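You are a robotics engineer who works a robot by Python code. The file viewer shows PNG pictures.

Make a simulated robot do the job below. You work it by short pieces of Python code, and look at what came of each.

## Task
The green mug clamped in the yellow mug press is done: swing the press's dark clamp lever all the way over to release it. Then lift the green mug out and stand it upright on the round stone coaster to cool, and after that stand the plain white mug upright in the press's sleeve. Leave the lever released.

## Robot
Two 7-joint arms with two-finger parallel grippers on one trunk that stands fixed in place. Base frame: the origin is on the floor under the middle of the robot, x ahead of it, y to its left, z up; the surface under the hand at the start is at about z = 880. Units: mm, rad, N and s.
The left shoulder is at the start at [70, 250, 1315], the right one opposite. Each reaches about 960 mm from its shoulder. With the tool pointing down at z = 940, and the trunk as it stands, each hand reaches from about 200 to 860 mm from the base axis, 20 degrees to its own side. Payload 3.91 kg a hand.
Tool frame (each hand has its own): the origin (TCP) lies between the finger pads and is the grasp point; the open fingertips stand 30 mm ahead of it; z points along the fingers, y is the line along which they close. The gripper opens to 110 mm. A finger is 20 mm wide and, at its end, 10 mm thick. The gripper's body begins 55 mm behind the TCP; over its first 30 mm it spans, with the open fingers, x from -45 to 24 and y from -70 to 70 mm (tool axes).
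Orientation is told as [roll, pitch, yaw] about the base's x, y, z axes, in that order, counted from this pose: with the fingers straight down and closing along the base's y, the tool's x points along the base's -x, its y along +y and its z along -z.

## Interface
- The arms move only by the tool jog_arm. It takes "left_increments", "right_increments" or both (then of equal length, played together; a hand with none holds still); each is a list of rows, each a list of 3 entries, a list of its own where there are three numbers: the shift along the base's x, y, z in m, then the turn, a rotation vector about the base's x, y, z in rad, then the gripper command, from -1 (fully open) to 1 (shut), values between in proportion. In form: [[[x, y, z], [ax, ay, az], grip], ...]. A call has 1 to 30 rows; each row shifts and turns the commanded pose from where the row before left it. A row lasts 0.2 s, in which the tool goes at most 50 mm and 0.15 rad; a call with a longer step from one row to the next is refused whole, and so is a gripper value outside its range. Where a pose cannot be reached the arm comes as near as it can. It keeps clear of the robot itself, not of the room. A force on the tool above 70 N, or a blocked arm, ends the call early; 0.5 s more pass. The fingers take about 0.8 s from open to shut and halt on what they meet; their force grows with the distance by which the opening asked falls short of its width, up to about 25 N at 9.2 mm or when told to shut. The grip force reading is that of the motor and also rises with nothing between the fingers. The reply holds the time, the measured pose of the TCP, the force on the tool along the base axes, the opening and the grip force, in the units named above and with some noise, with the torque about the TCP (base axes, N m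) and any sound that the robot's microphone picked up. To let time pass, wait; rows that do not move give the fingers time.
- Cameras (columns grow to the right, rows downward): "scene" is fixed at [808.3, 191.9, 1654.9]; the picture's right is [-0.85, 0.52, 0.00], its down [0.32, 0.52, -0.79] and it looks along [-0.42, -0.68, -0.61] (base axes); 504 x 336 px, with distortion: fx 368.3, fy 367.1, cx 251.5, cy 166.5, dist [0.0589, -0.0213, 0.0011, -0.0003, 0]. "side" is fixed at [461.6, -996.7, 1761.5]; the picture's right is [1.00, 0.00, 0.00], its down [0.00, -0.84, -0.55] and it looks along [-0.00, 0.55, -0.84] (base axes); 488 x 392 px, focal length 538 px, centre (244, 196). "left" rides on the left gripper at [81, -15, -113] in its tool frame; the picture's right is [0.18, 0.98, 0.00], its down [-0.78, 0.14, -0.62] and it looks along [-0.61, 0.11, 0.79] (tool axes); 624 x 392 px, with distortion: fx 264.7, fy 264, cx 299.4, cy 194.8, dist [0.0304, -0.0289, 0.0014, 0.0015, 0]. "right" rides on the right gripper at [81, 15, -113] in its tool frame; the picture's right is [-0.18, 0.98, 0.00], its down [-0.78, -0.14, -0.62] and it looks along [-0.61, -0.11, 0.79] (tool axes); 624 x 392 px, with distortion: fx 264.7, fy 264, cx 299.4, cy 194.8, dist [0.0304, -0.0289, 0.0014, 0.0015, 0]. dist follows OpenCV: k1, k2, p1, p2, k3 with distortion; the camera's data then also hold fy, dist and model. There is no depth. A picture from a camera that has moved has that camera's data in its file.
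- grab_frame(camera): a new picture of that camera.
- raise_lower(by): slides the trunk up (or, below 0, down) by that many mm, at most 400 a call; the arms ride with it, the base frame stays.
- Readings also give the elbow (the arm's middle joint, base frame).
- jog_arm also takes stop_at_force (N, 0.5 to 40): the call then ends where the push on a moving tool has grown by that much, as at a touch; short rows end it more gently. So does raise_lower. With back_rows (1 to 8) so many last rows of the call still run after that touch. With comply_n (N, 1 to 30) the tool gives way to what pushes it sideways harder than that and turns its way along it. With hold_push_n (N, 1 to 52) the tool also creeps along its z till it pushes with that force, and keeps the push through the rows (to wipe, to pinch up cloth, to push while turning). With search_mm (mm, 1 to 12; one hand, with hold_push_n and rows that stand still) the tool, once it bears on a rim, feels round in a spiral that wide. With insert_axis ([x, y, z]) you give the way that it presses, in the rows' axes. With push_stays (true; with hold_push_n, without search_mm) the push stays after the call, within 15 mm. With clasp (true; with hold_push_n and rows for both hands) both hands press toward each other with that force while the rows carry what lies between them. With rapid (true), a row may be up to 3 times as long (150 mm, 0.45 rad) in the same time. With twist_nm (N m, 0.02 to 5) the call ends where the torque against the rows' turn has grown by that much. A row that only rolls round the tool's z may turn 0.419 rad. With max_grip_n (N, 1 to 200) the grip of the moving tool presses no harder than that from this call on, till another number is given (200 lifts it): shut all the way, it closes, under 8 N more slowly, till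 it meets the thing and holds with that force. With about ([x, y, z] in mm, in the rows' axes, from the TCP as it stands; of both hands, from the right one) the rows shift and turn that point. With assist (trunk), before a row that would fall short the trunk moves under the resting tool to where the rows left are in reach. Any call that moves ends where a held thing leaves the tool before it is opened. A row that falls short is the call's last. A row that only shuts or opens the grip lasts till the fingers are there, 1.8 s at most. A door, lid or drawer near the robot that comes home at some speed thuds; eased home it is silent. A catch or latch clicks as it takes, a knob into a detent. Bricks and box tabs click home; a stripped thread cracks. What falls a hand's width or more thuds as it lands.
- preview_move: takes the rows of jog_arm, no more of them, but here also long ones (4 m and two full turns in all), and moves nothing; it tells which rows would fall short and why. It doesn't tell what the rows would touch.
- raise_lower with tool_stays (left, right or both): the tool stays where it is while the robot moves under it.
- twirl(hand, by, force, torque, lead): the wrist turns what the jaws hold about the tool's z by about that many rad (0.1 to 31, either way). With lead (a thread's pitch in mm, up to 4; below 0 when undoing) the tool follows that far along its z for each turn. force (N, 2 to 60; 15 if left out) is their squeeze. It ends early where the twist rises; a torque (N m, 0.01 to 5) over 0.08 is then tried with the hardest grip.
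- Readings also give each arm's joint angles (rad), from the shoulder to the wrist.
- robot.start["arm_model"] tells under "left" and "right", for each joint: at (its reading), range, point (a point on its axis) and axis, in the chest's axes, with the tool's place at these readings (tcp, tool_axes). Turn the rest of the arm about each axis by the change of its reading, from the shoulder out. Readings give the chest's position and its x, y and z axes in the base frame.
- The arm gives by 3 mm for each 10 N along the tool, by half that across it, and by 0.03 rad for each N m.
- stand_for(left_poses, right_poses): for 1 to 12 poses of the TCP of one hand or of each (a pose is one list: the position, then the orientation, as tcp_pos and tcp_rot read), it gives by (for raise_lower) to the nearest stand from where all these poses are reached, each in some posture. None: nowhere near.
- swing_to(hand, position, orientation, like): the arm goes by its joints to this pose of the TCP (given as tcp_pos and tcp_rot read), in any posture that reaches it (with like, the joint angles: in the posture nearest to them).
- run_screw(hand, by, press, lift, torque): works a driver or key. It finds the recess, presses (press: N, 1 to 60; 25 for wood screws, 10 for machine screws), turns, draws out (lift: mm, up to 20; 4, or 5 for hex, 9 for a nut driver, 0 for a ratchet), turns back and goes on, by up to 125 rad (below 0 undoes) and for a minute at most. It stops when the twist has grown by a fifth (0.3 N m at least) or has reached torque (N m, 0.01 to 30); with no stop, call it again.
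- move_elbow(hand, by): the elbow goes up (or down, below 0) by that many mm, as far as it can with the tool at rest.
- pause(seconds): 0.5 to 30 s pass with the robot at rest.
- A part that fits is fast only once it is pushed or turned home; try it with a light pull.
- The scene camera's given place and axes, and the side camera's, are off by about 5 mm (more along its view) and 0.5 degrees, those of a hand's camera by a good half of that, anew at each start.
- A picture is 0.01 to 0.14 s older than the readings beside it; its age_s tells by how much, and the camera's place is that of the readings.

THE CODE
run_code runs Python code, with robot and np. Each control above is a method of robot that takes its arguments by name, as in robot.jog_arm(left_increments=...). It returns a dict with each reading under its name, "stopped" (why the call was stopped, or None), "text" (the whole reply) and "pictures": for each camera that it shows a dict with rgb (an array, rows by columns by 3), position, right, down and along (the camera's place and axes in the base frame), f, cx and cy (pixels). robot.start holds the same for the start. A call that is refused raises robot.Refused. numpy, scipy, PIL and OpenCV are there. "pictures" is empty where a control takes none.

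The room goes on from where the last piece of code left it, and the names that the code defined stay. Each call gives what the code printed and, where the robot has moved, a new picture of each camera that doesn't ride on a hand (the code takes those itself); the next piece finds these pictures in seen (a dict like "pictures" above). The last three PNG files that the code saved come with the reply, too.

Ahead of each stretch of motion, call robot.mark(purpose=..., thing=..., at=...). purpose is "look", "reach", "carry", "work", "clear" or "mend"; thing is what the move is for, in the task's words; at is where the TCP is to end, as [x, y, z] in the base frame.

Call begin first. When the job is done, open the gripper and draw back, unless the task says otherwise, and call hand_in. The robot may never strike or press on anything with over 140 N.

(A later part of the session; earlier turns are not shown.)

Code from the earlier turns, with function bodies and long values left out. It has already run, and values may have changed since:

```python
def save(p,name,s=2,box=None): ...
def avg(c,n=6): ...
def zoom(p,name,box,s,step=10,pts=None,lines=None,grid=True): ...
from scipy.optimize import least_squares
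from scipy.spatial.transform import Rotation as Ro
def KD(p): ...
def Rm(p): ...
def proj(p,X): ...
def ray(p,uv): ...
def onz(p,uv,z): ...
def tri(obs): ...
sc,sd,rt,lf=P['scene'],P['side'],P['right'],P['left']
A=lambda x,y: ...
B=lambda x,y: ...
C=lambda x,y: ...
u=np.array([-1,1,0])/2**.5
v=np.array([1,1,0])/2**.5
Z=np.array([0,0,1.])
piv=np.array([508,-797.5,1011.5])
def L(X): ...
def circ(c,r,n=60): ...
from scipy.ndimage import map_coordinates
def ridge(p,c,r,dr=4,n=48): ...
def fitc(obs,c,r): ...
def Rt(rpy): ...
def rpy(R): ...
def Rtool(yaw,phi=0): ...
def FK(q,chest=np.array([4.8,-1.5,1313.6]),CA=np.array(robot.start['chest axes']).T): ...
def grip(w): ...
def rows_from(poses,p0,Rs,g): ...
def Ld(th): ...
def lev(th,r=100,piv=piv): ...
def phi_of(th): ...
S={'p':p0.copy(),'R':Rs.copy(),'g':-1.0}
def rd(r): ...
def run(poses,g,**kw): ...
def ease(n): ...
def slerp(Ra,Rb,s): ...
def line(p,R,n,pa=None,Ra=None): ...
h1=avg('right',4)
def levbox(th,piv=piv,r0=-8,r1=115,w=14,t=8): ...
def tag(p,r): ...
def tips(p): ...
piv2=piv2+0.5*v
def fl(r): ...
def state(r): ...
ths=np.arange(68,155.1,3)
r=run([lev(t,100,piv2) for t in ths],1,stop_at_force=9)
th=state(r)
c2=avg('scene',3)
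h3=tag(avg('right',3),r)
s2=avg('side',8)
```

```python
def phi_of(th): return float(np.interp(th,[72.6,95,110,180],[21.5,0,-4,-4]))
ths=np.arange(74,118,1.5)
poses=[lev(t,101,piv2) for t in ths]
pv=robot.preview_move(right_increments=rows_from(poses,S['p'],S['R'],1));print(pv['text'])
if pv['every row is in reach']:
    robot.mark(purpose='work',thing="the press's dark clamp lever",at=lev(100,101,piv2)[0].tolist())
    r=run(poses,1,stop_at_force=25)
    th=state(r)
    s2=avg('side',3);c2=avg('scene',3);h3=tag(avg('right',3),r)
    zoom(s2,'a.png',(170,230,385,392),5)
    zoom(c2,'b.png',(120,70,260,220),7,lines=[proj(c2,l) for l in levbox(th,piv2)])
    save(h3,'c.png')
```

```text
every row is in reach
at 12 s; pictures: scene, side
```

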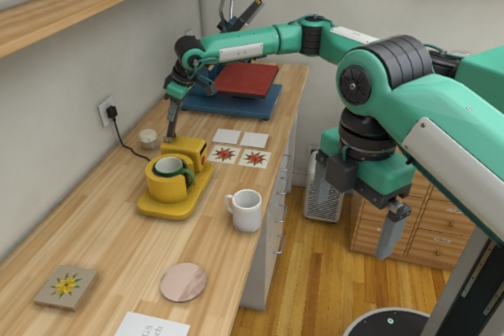

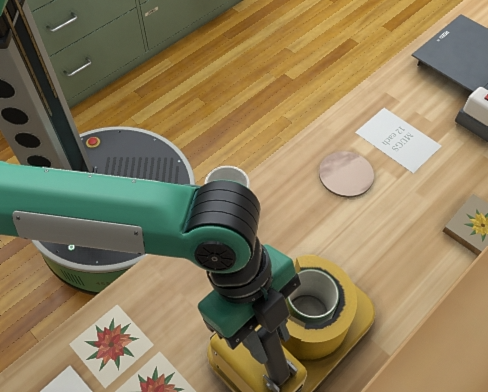

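```python
robot.mark(purpose='work',thing="the press's dark clamp lever",at=lev(100,101,piv2)[0].tolist())
r=run(poses,1,stop_at_force=25)
th=state(r)
s2=avg('side',3);c2=avg('scene',3);h3=tag(avg('right',3),r)
zoom(s2,'a.png',(170,230,385,392),5)
zoom(c2,'b.png',(120,70,260,220),7,lines=[proj(c2,l) for l in levbox(th,piv2)])
save(h3,'c.png')
```

```text
t 18.8 pos [538.9, -826.1, 1122.1] rot [0.001, 0.07, -0.782] F [-6.6, 4.2, 17.4] M [0.16, 0.44, -0.01] w 30.0 gf 24.7 stopped None
q [1.67, 1.126, -1.81, 0.504, -1.407, 1.604, -2.988] chest [2.5, 0.9, 1308.3]
["right joints allow a turn about the tool's z of: [5.934, 0.0]"]
theta 112.9 r 106.0 v 0.1 Frad 13.1 Ftan -13.8 Fv -1.7
at 19 s; pictures: scene, side, a.png, b.png, c.png
```

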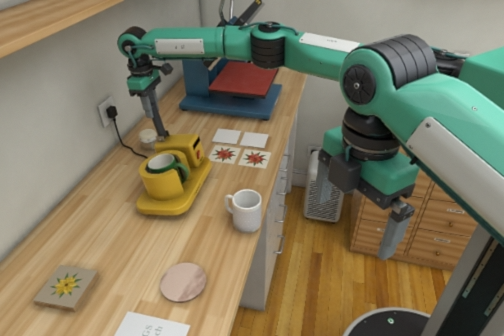

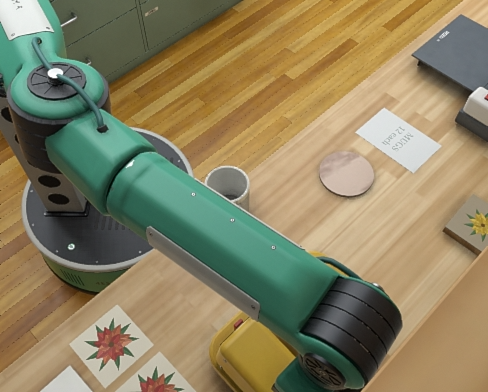

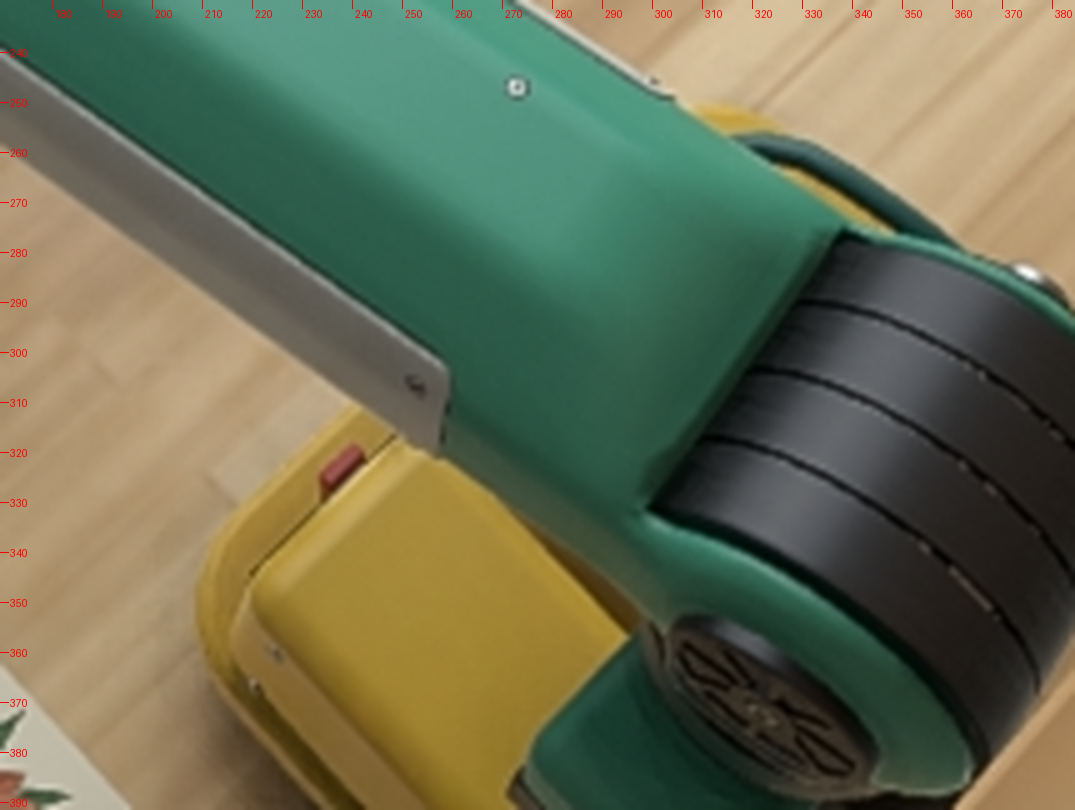

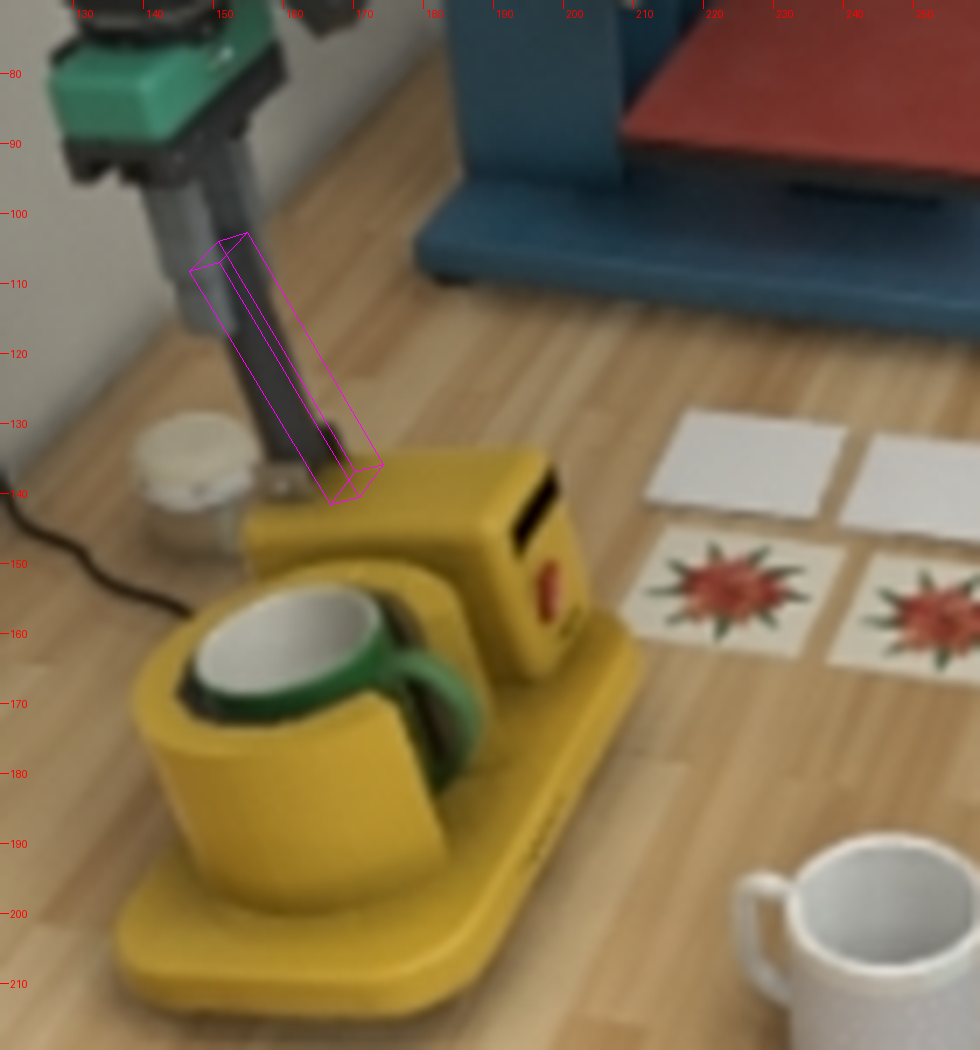

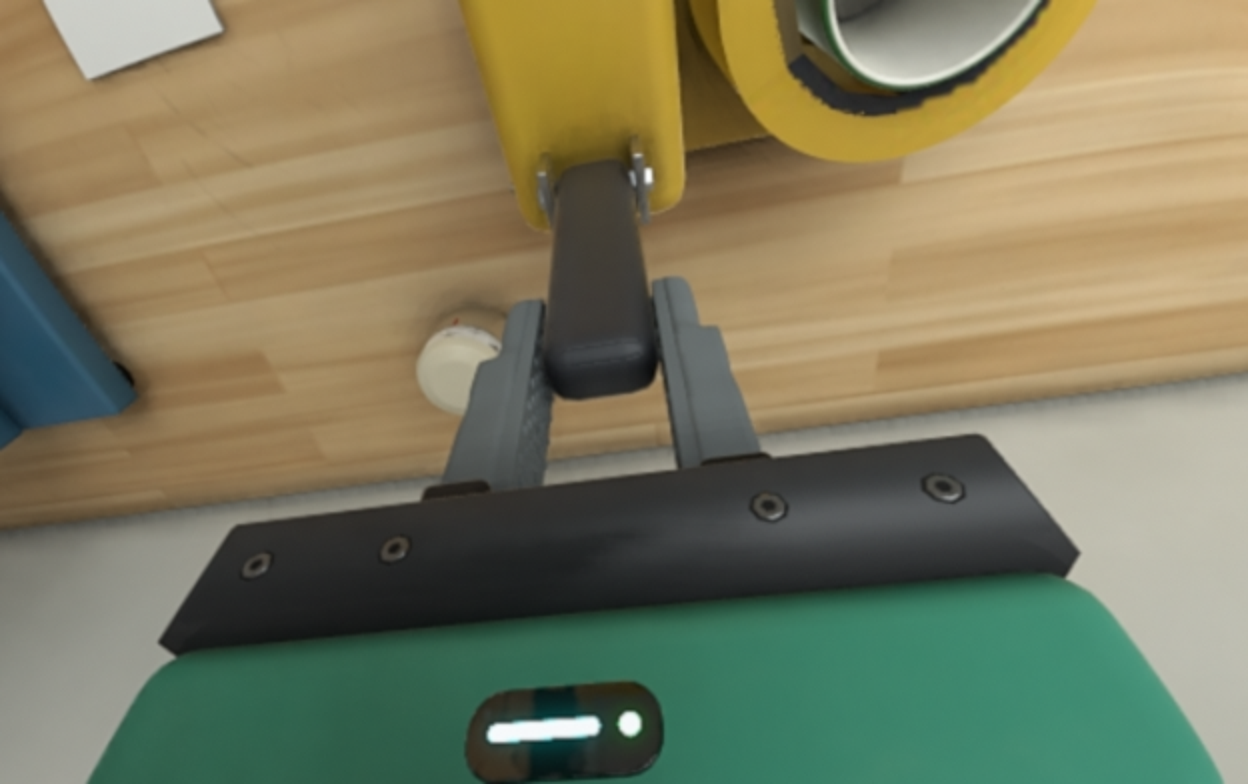

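```python
c2=avg('scene',8);s2=avg('side',6)
zoom(c2,'a.png',(120,110,280,250),8)
zoom(h3,'b.png',(220,0,420,210),5)
print('pin',L(tri([(c2,(120+289/7-.5,70+483/7-.5)),(h3,(647/2-.5,178/2-.5))])[0]),'was',L([522.6,-783.9,1011.5]))
def onv(p,uv,vv):
    d=ray(p,uv); s=((piv+vv*v-p['position'])@v)/(d@v); return p['position']+s*d
print(L(onv(c2,(120+289/7-.5,70+483/7-.5),21)),L(onv(sc,A(378,243),21)))
for nm,q in [('base front-right corner',B(1135,620)),('rear',B(920,920)),('rear2',B(985,880))]: print(nm,L(onz(rt,q,895)))
for q in [C(1255,530),C(830,1020),C(92,760)]: print(L(onz(sd,q,895)))
```

```text
pin [ -20.3   22.3 1015.5] was [  -0.7   19.9 1011.5]
[ -20.1   21.  1014.6] [  -0.3   21.  1012.4]
base front-right corner [119.  222.1 895. ]
rear [-26.6 217.3 895. ]
rear2 [  3.  229.5 895. ]
[-33.6 205.5 895. ]
[-36.9  48.1 895. ]
[121.3 -29.1 895. ]
at 19 s; pictures: a.png, b.png
```

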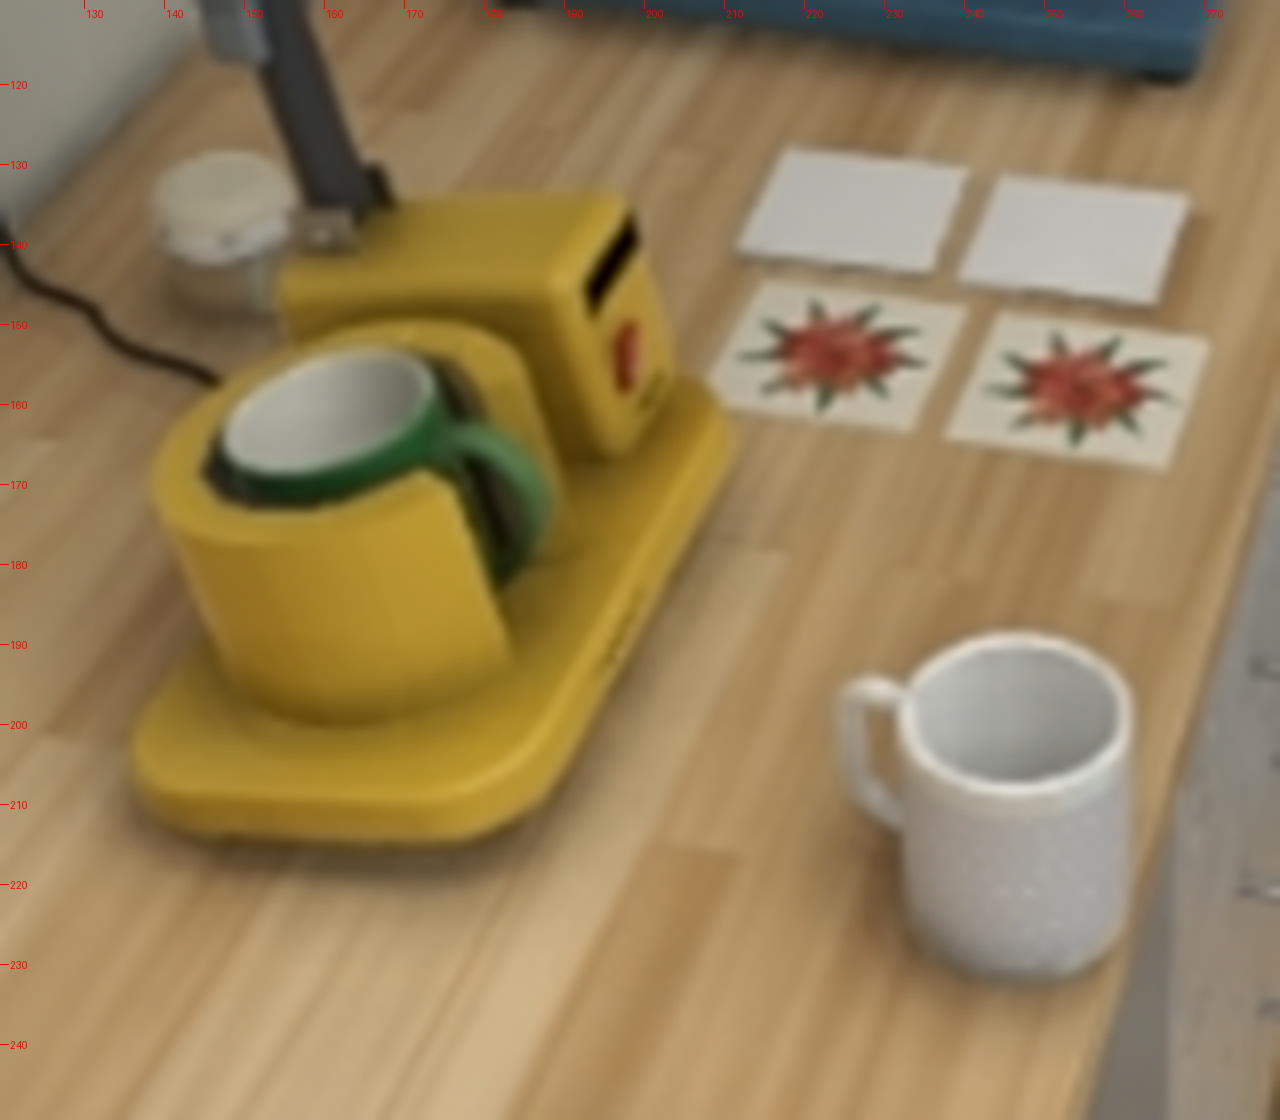

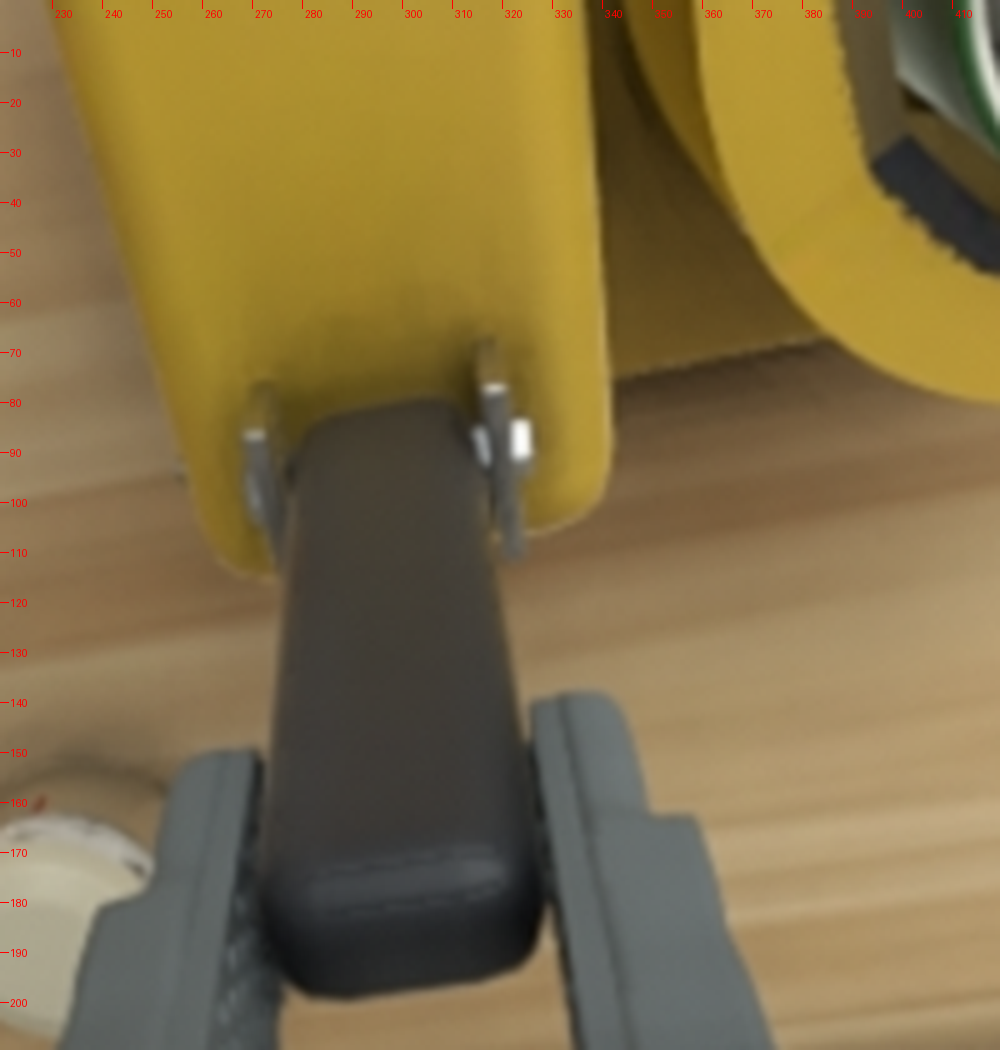

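```python
E=np.array([piv2[0],piv2[1],880])-33*u
ax=np.cross(Z,u)  # turns z toward +u
Gc=S['p']+12*S['R'][:,2]
poses=[]
for s in ease(16):
    Q=Ro.from_rotvec(ax*np.radians(8.5)*s).as_matrix()
    Gn=E+Q@(Gc-E)+s*(1.2*u+4.0*Z); Rn=Q@S['R']
    poses.append((Gn-12*Rn[:,2],Rn))
print(L(Gc),L(Gn))
robot.mark(purpose='mend',thing="the yellow mug press",at=poses[-1][0].tolist())
r=run(poses,1); th=state(r)
c2=avg('scene',8);h3=tag(avg('right',3),r)
zoom(c2,'a.png',(120,110,280,250),8)
save(h3,'b.png')
```

```text
[ -46.6    1.5 1102.1] [ -12.5    1.5 1105.7]
t 22.4 pos [513.7, -800.7, 1124.0] rot [-0.002, -0.083, -0.782] F [-6.7, 5.3, 12.2] M [-0.13, 0.11, 0.03] w 29.8 gf 24.6 stopped None
q [1.758, 1.386, -1.796, 1.026, -1.553, 1.473, -2.721] chest [1.4, -0.5, 1307.1]
["right joints allow a turn about the tool's z of: [5.585, -0.175]"]
theta 94.2 r 99.8 v 0.2 Frad 11.5 Ftan -9.4 Fv -1.0
at 22 s; pictures: scene, side, a.png, b.png
```

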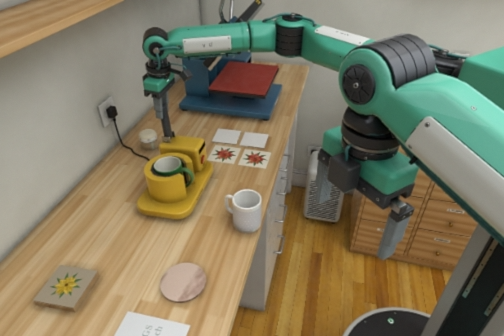

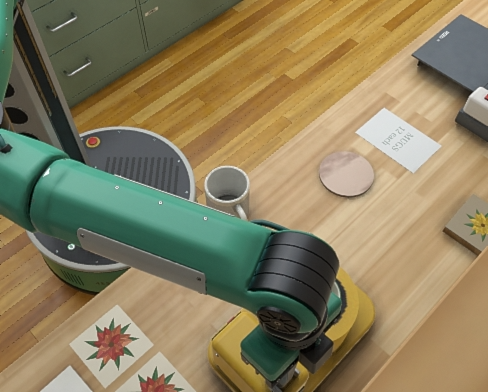

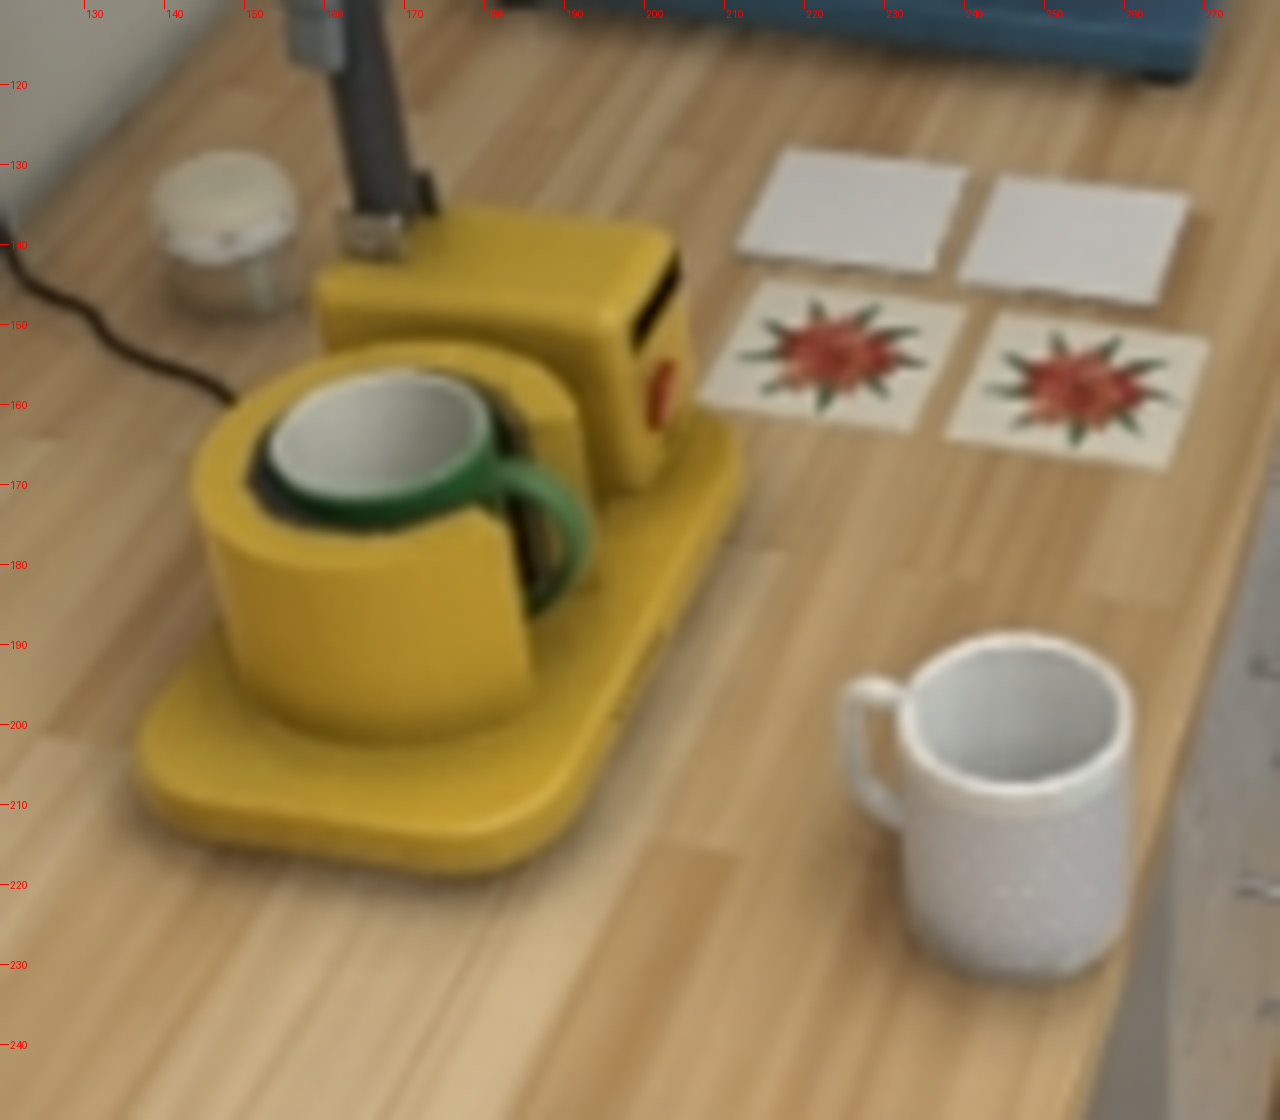

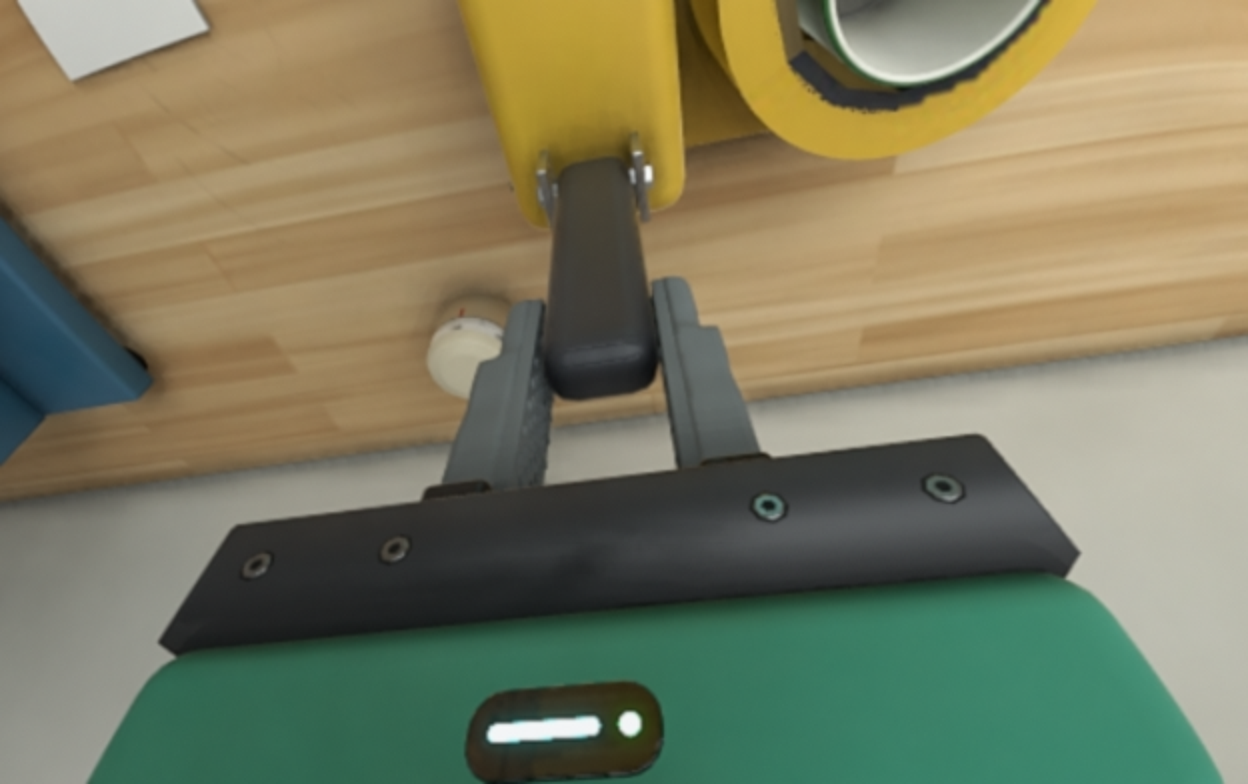

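```python
Gc=S['p']+12*S['R'][:,2]
poses=[]
for s in ease(6):
    Q=Ro.from_rotvec(ax*np.radians(1.2)*s).as_matrix()
    Gn=E+Q@(Gc-E)+s*(0.5*u+3.0*Z); Rn=Q@S['R']
    poses.append((Gn-12*Rn[:,2],Rn))
robot.mark(purpose='mend',thing="the yellow mug press",at=poses[-1][0].tolist())
r=run(poses,1); th=state(r)
c2=avg('scene',8);h4=tag(avg('right',3),r)
zoom(c2,'a.png',(120,110,280,250),8)
save(h4,'b.png')
```

```text
t 23.7 pos [509.8, -797.9, 1124.3] rot [-0.002, -0.104, -0.782] F [-7.0, 5.7, 6.7] M [-0.13, 0.1, 0.21] w 29.8 gf 24.8 stopped None
q [1.763, 1.414, -1.792, 1.08, -1.574, 1.461, -2.693] chest [1.9, -0.9, 1307.1]
["right joints allow a turn about the tool's z of: [5.585, -0.175]"]
theta 91.6 r 99.9 v -0.5 Frad 6.4 Ftan -9.2 Fv -0.9
at 24 s; pictures: scene, side, a.png, b.png
```

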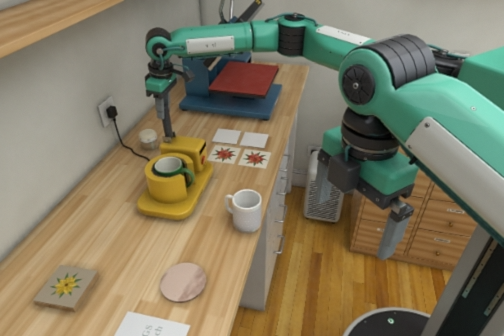

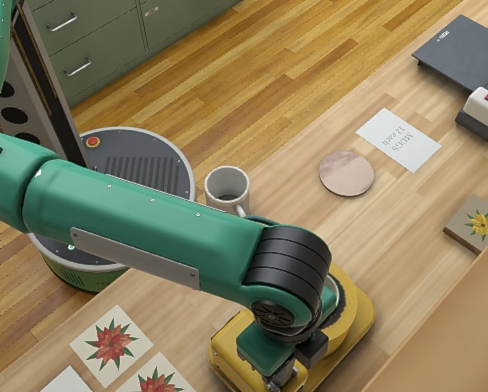

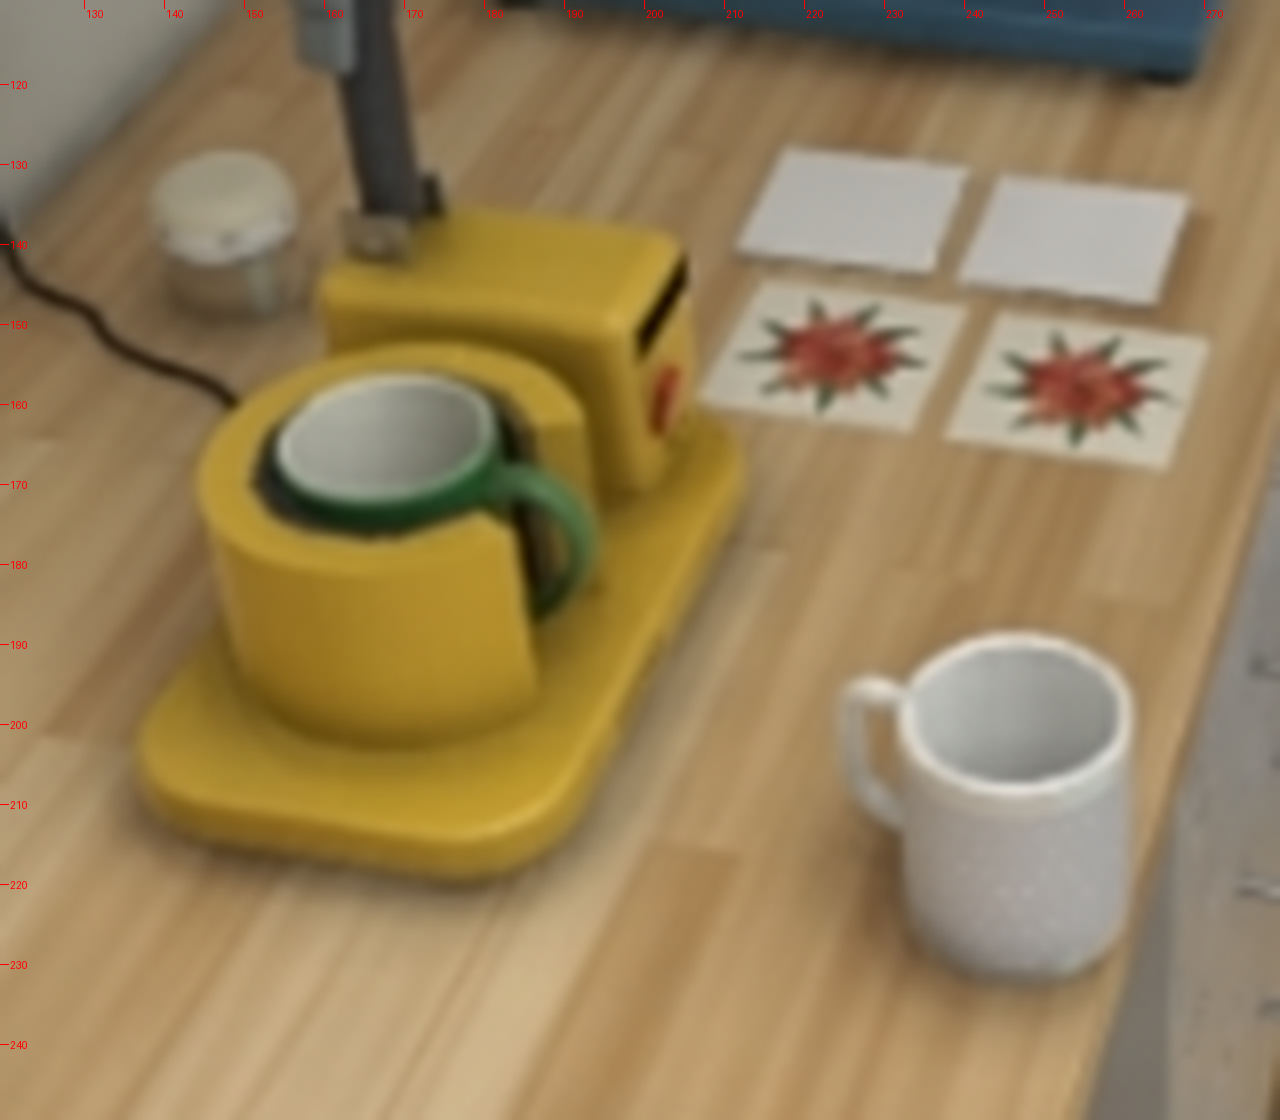

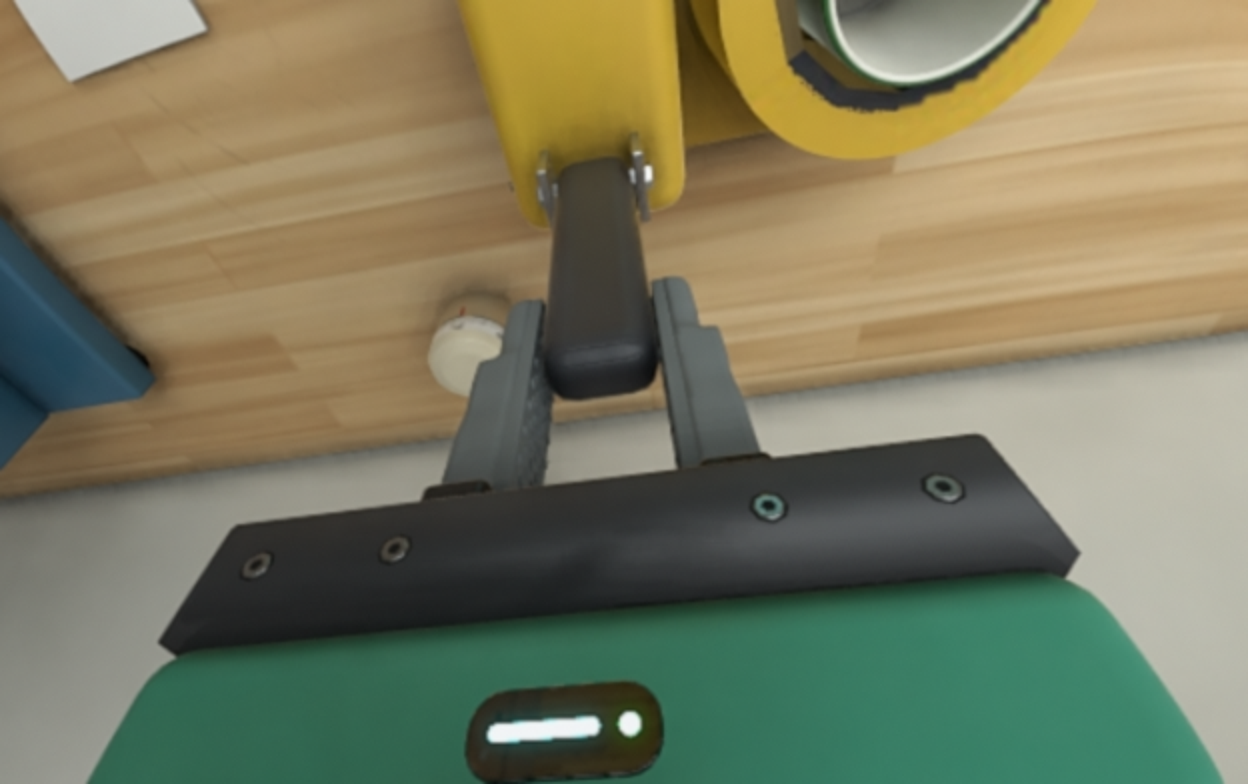

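```python
from scipy.interpolate import PchipInterpolator, CubicSpline
def W_(uu,vv,z): return np.array([piv[0],piv[1],0])+uu*u+vv*v+z*Z
def spline(wps,Rend,n,Ra=None,rs=(0,1),pa=None):
    pts=np.array([S['p'] if pa is None else pa]+list(wps)); Ra=S['R'] if Ra is None else Ra
    d=np.r_[0,np.cumsum(np.linalg.norm(np.diff(pts,axis=0),axis=1))]; d/=d[-1]
    f=PchipInterpolator(d,pts)
    out=[]
    for s in ease(n):
        k=np.clip((s-rs[0])/(rs[1]-rs[0]),0,1); out.append((f(s),slerp(Ra,Rend,k)))
    return out
print(L(S['p']))
pa=S['p']+1.5*u+1*Z
rel=[(S['p']+1.0*u+.7*Z,S['R']),(pa,S['R']),(pa,S['R'])]
poses=rel+spline([W_(38,3,1132),W_(52,60,1128),W_(50,126,1085)],Rtool(-45),10,pa=pa)
g=[grip(45),grip(60),grip(60)]+[grip(x) for x in [60,60,62,70,80,90,100,104,104,104]]
print(robot.preview_move(right_increments=rows_from(poses,S['p'],S['R'],g))['text'])
for p_,_ in poses: print(L(p_),end=' ')
```

```text
[  -6.     1.5 1120.1]
every row is in reach
[  -5.     1.5 1120.8] [  -4.5    1.5 1121.1] [  -4.5    1.5 1121.1] [   1.4   -0.1 1122.9] [  16.8   -2.6 1127.5] [  34.6    0.4 1131.8] [  45.9   18.4 1131.5] [  50.8   48.2 1129.3] [  53.2   73.6 1124.5] [  53.7   95.1 1112.8] [  52.5  111.8 1099.2] [  50.8  122.3 1088.9] [  50.  126. 1085.]
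at 24 s; pictures: scene, side
```

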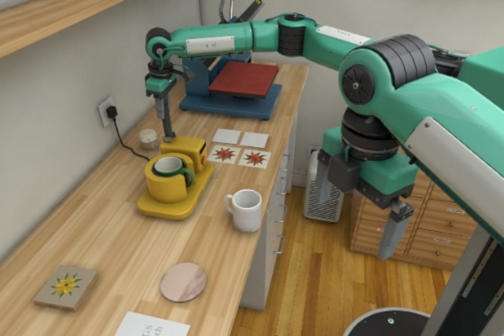

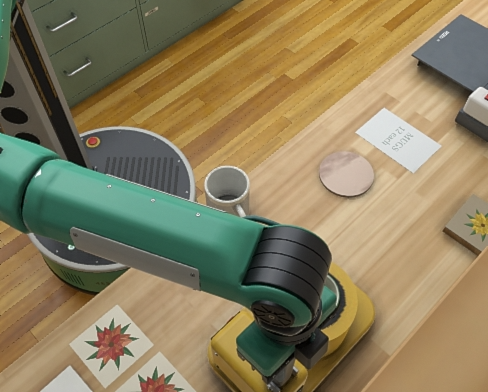

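```python
robot.mark(purpose='clear',thing="the press's dark clamp lever",at=poses[2][0].tolist())
r=run(poses[:2],g[:2])
robot.mark(purpose='reach',thing="the green mug",at=[563,-671,1023])
r=run(poses[3:],g[3:])
print('S',S['p'])
c3=avg('scene',8);s3=avg('side',6);h5=tag(avg('right',4),r)
zoom(c3,'a.png',(120,70,280,230),7)
save(h5,'b.png')
```

```text
t 24.7 pos [511.0, -798.7, 1120.3] rot [-0.002, -0.102, -0.782] F [0.1, 0.3, -0.5] M [0.02, -0.01, 0.0] w 59.6 gf 0.1 stopped None
q [1.761, 1.419, -1.792, 1.091, -1.576, 1.457, -2.688] chest [4.4, -2.4, 1308.0]
["right joints allow a turn about the tool's z of: [5.585, -0.175]"]
t 27.1 pos [560.7, -669.5, 1086.0] rot [0.0, -0.007, -0.791] F [0.5, 0.6, 0.0] M [-0.02, 0.01, -0.01] w 104.0 gf 0.0 stopped None
q [1.67, 1.318, -1.792, 1.288, -1.52, 1.449, -2.384] chest [4.8, -3.3, 1311.9]
["right joints allow a turn about the tool's z of: [5.411, -0.524]"]
S [ 561.7 -673.  1085. ]
at 27 s; pictures: scene, side, a.png, b.png
```

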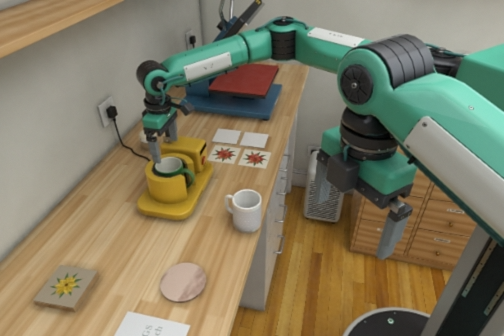

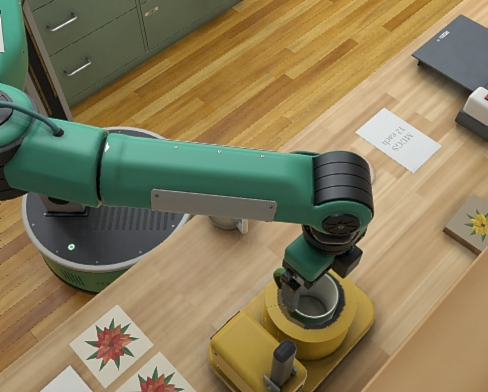

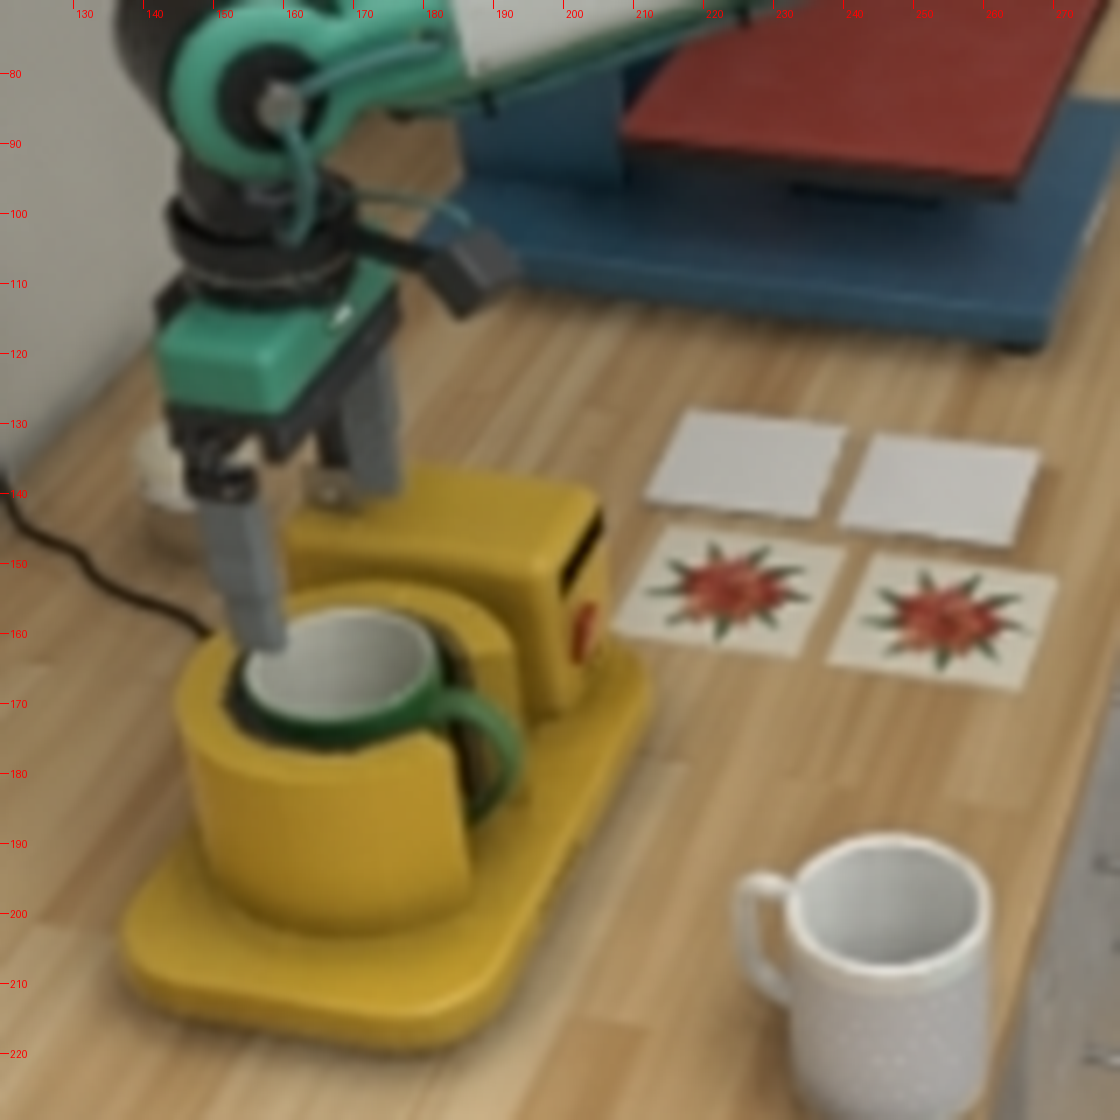

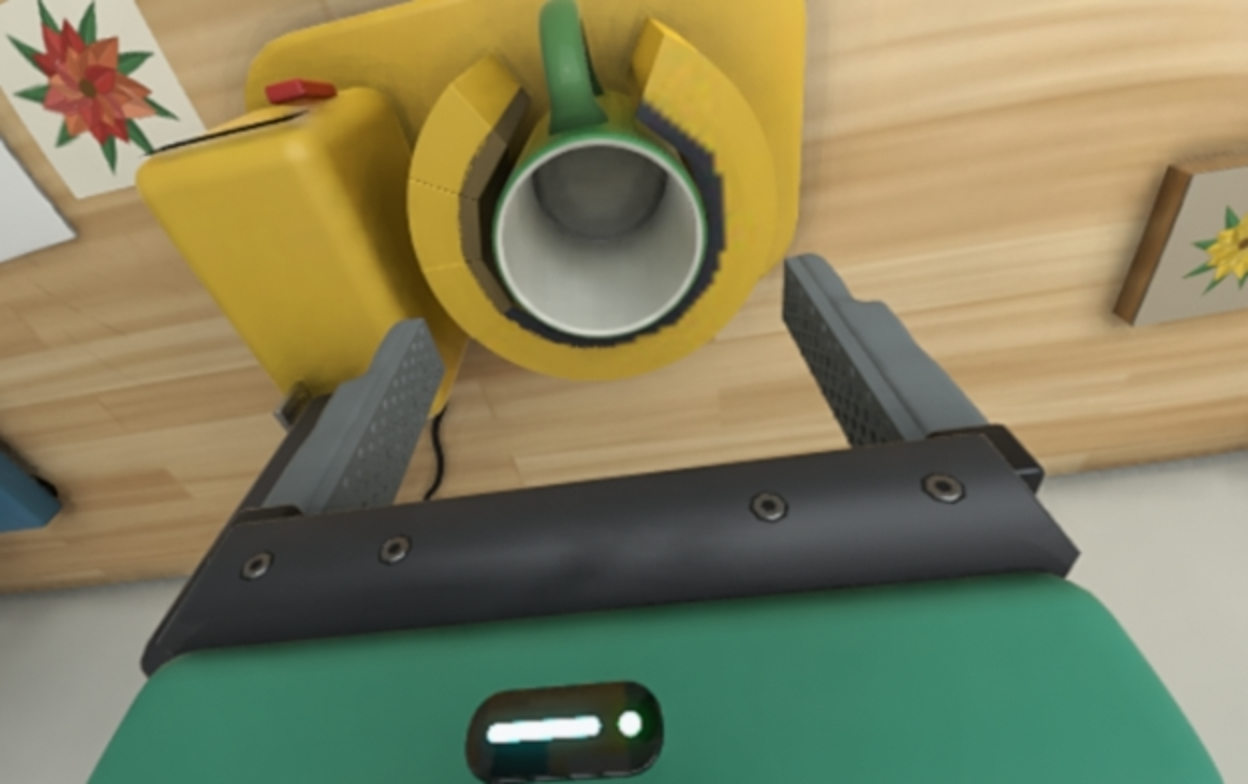

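```python
def ridge2(p,c,r,dr=3,n=60,ch=None,sign=1,a0=0,a1=360,grad=False):
    im=p['rgb'].astype(float); g=im[:,:,2] if ch is None else ch(im)
    pts=[]
    for a in np.radians(np.linspace(a0,a1,n,endpoint=False)):
        rr=np.linspace(r-dr,r+dr,61); X=np.array(c)+np.c_[rr*np.cos(a),rr*np.sin(a),0*rr]
        uv=proj(p,X)
        if uv.min()<1: continue
        val=map_coordinates(g,[uv[:,1],uv[:,0]],order=3,mode='nearest')
        if grad: val=np.gradient(val)
        k=(sign*val).argmax()
        if 1<k<59: pts.append(uv[k])
    return np.array(pts)
c=[562.3,-671.6,1001.5]
o5=ridge2(h5,c,37.5,3)
for z in [998,1001,1004,1007]:
    s=least_squares(lambda x:[np.linalg.norm(onz(h5,q,z)[:2]-x[:2])-x[2] for q in o5],[c[0],c[1],37],loss='soft_l1',f_scale=.3); print(z,s.x,np.std(s.fun).round(2),len(o5))
for nm,p in [('side',s2),('scene',c3)]: pass
zoom(h5,'a.png',(190,0,410,200),6,pts=o5)
zoom(h1,'b.png',(340,0,560,120),6,lines=[proj(h1,circ(c,37.5))])
```

```text
998 [ 562.9 -672.2   39.3] 0.15 60
1001 [ 562.2 -671.2   38.7] 0.15 60
1004 [ 561.5 -670.1   38.1] 0.15 60
1007 [ 560.7 -669.    37.5] 0.15 60
at 27 s; pictures: a.png, b.png
```

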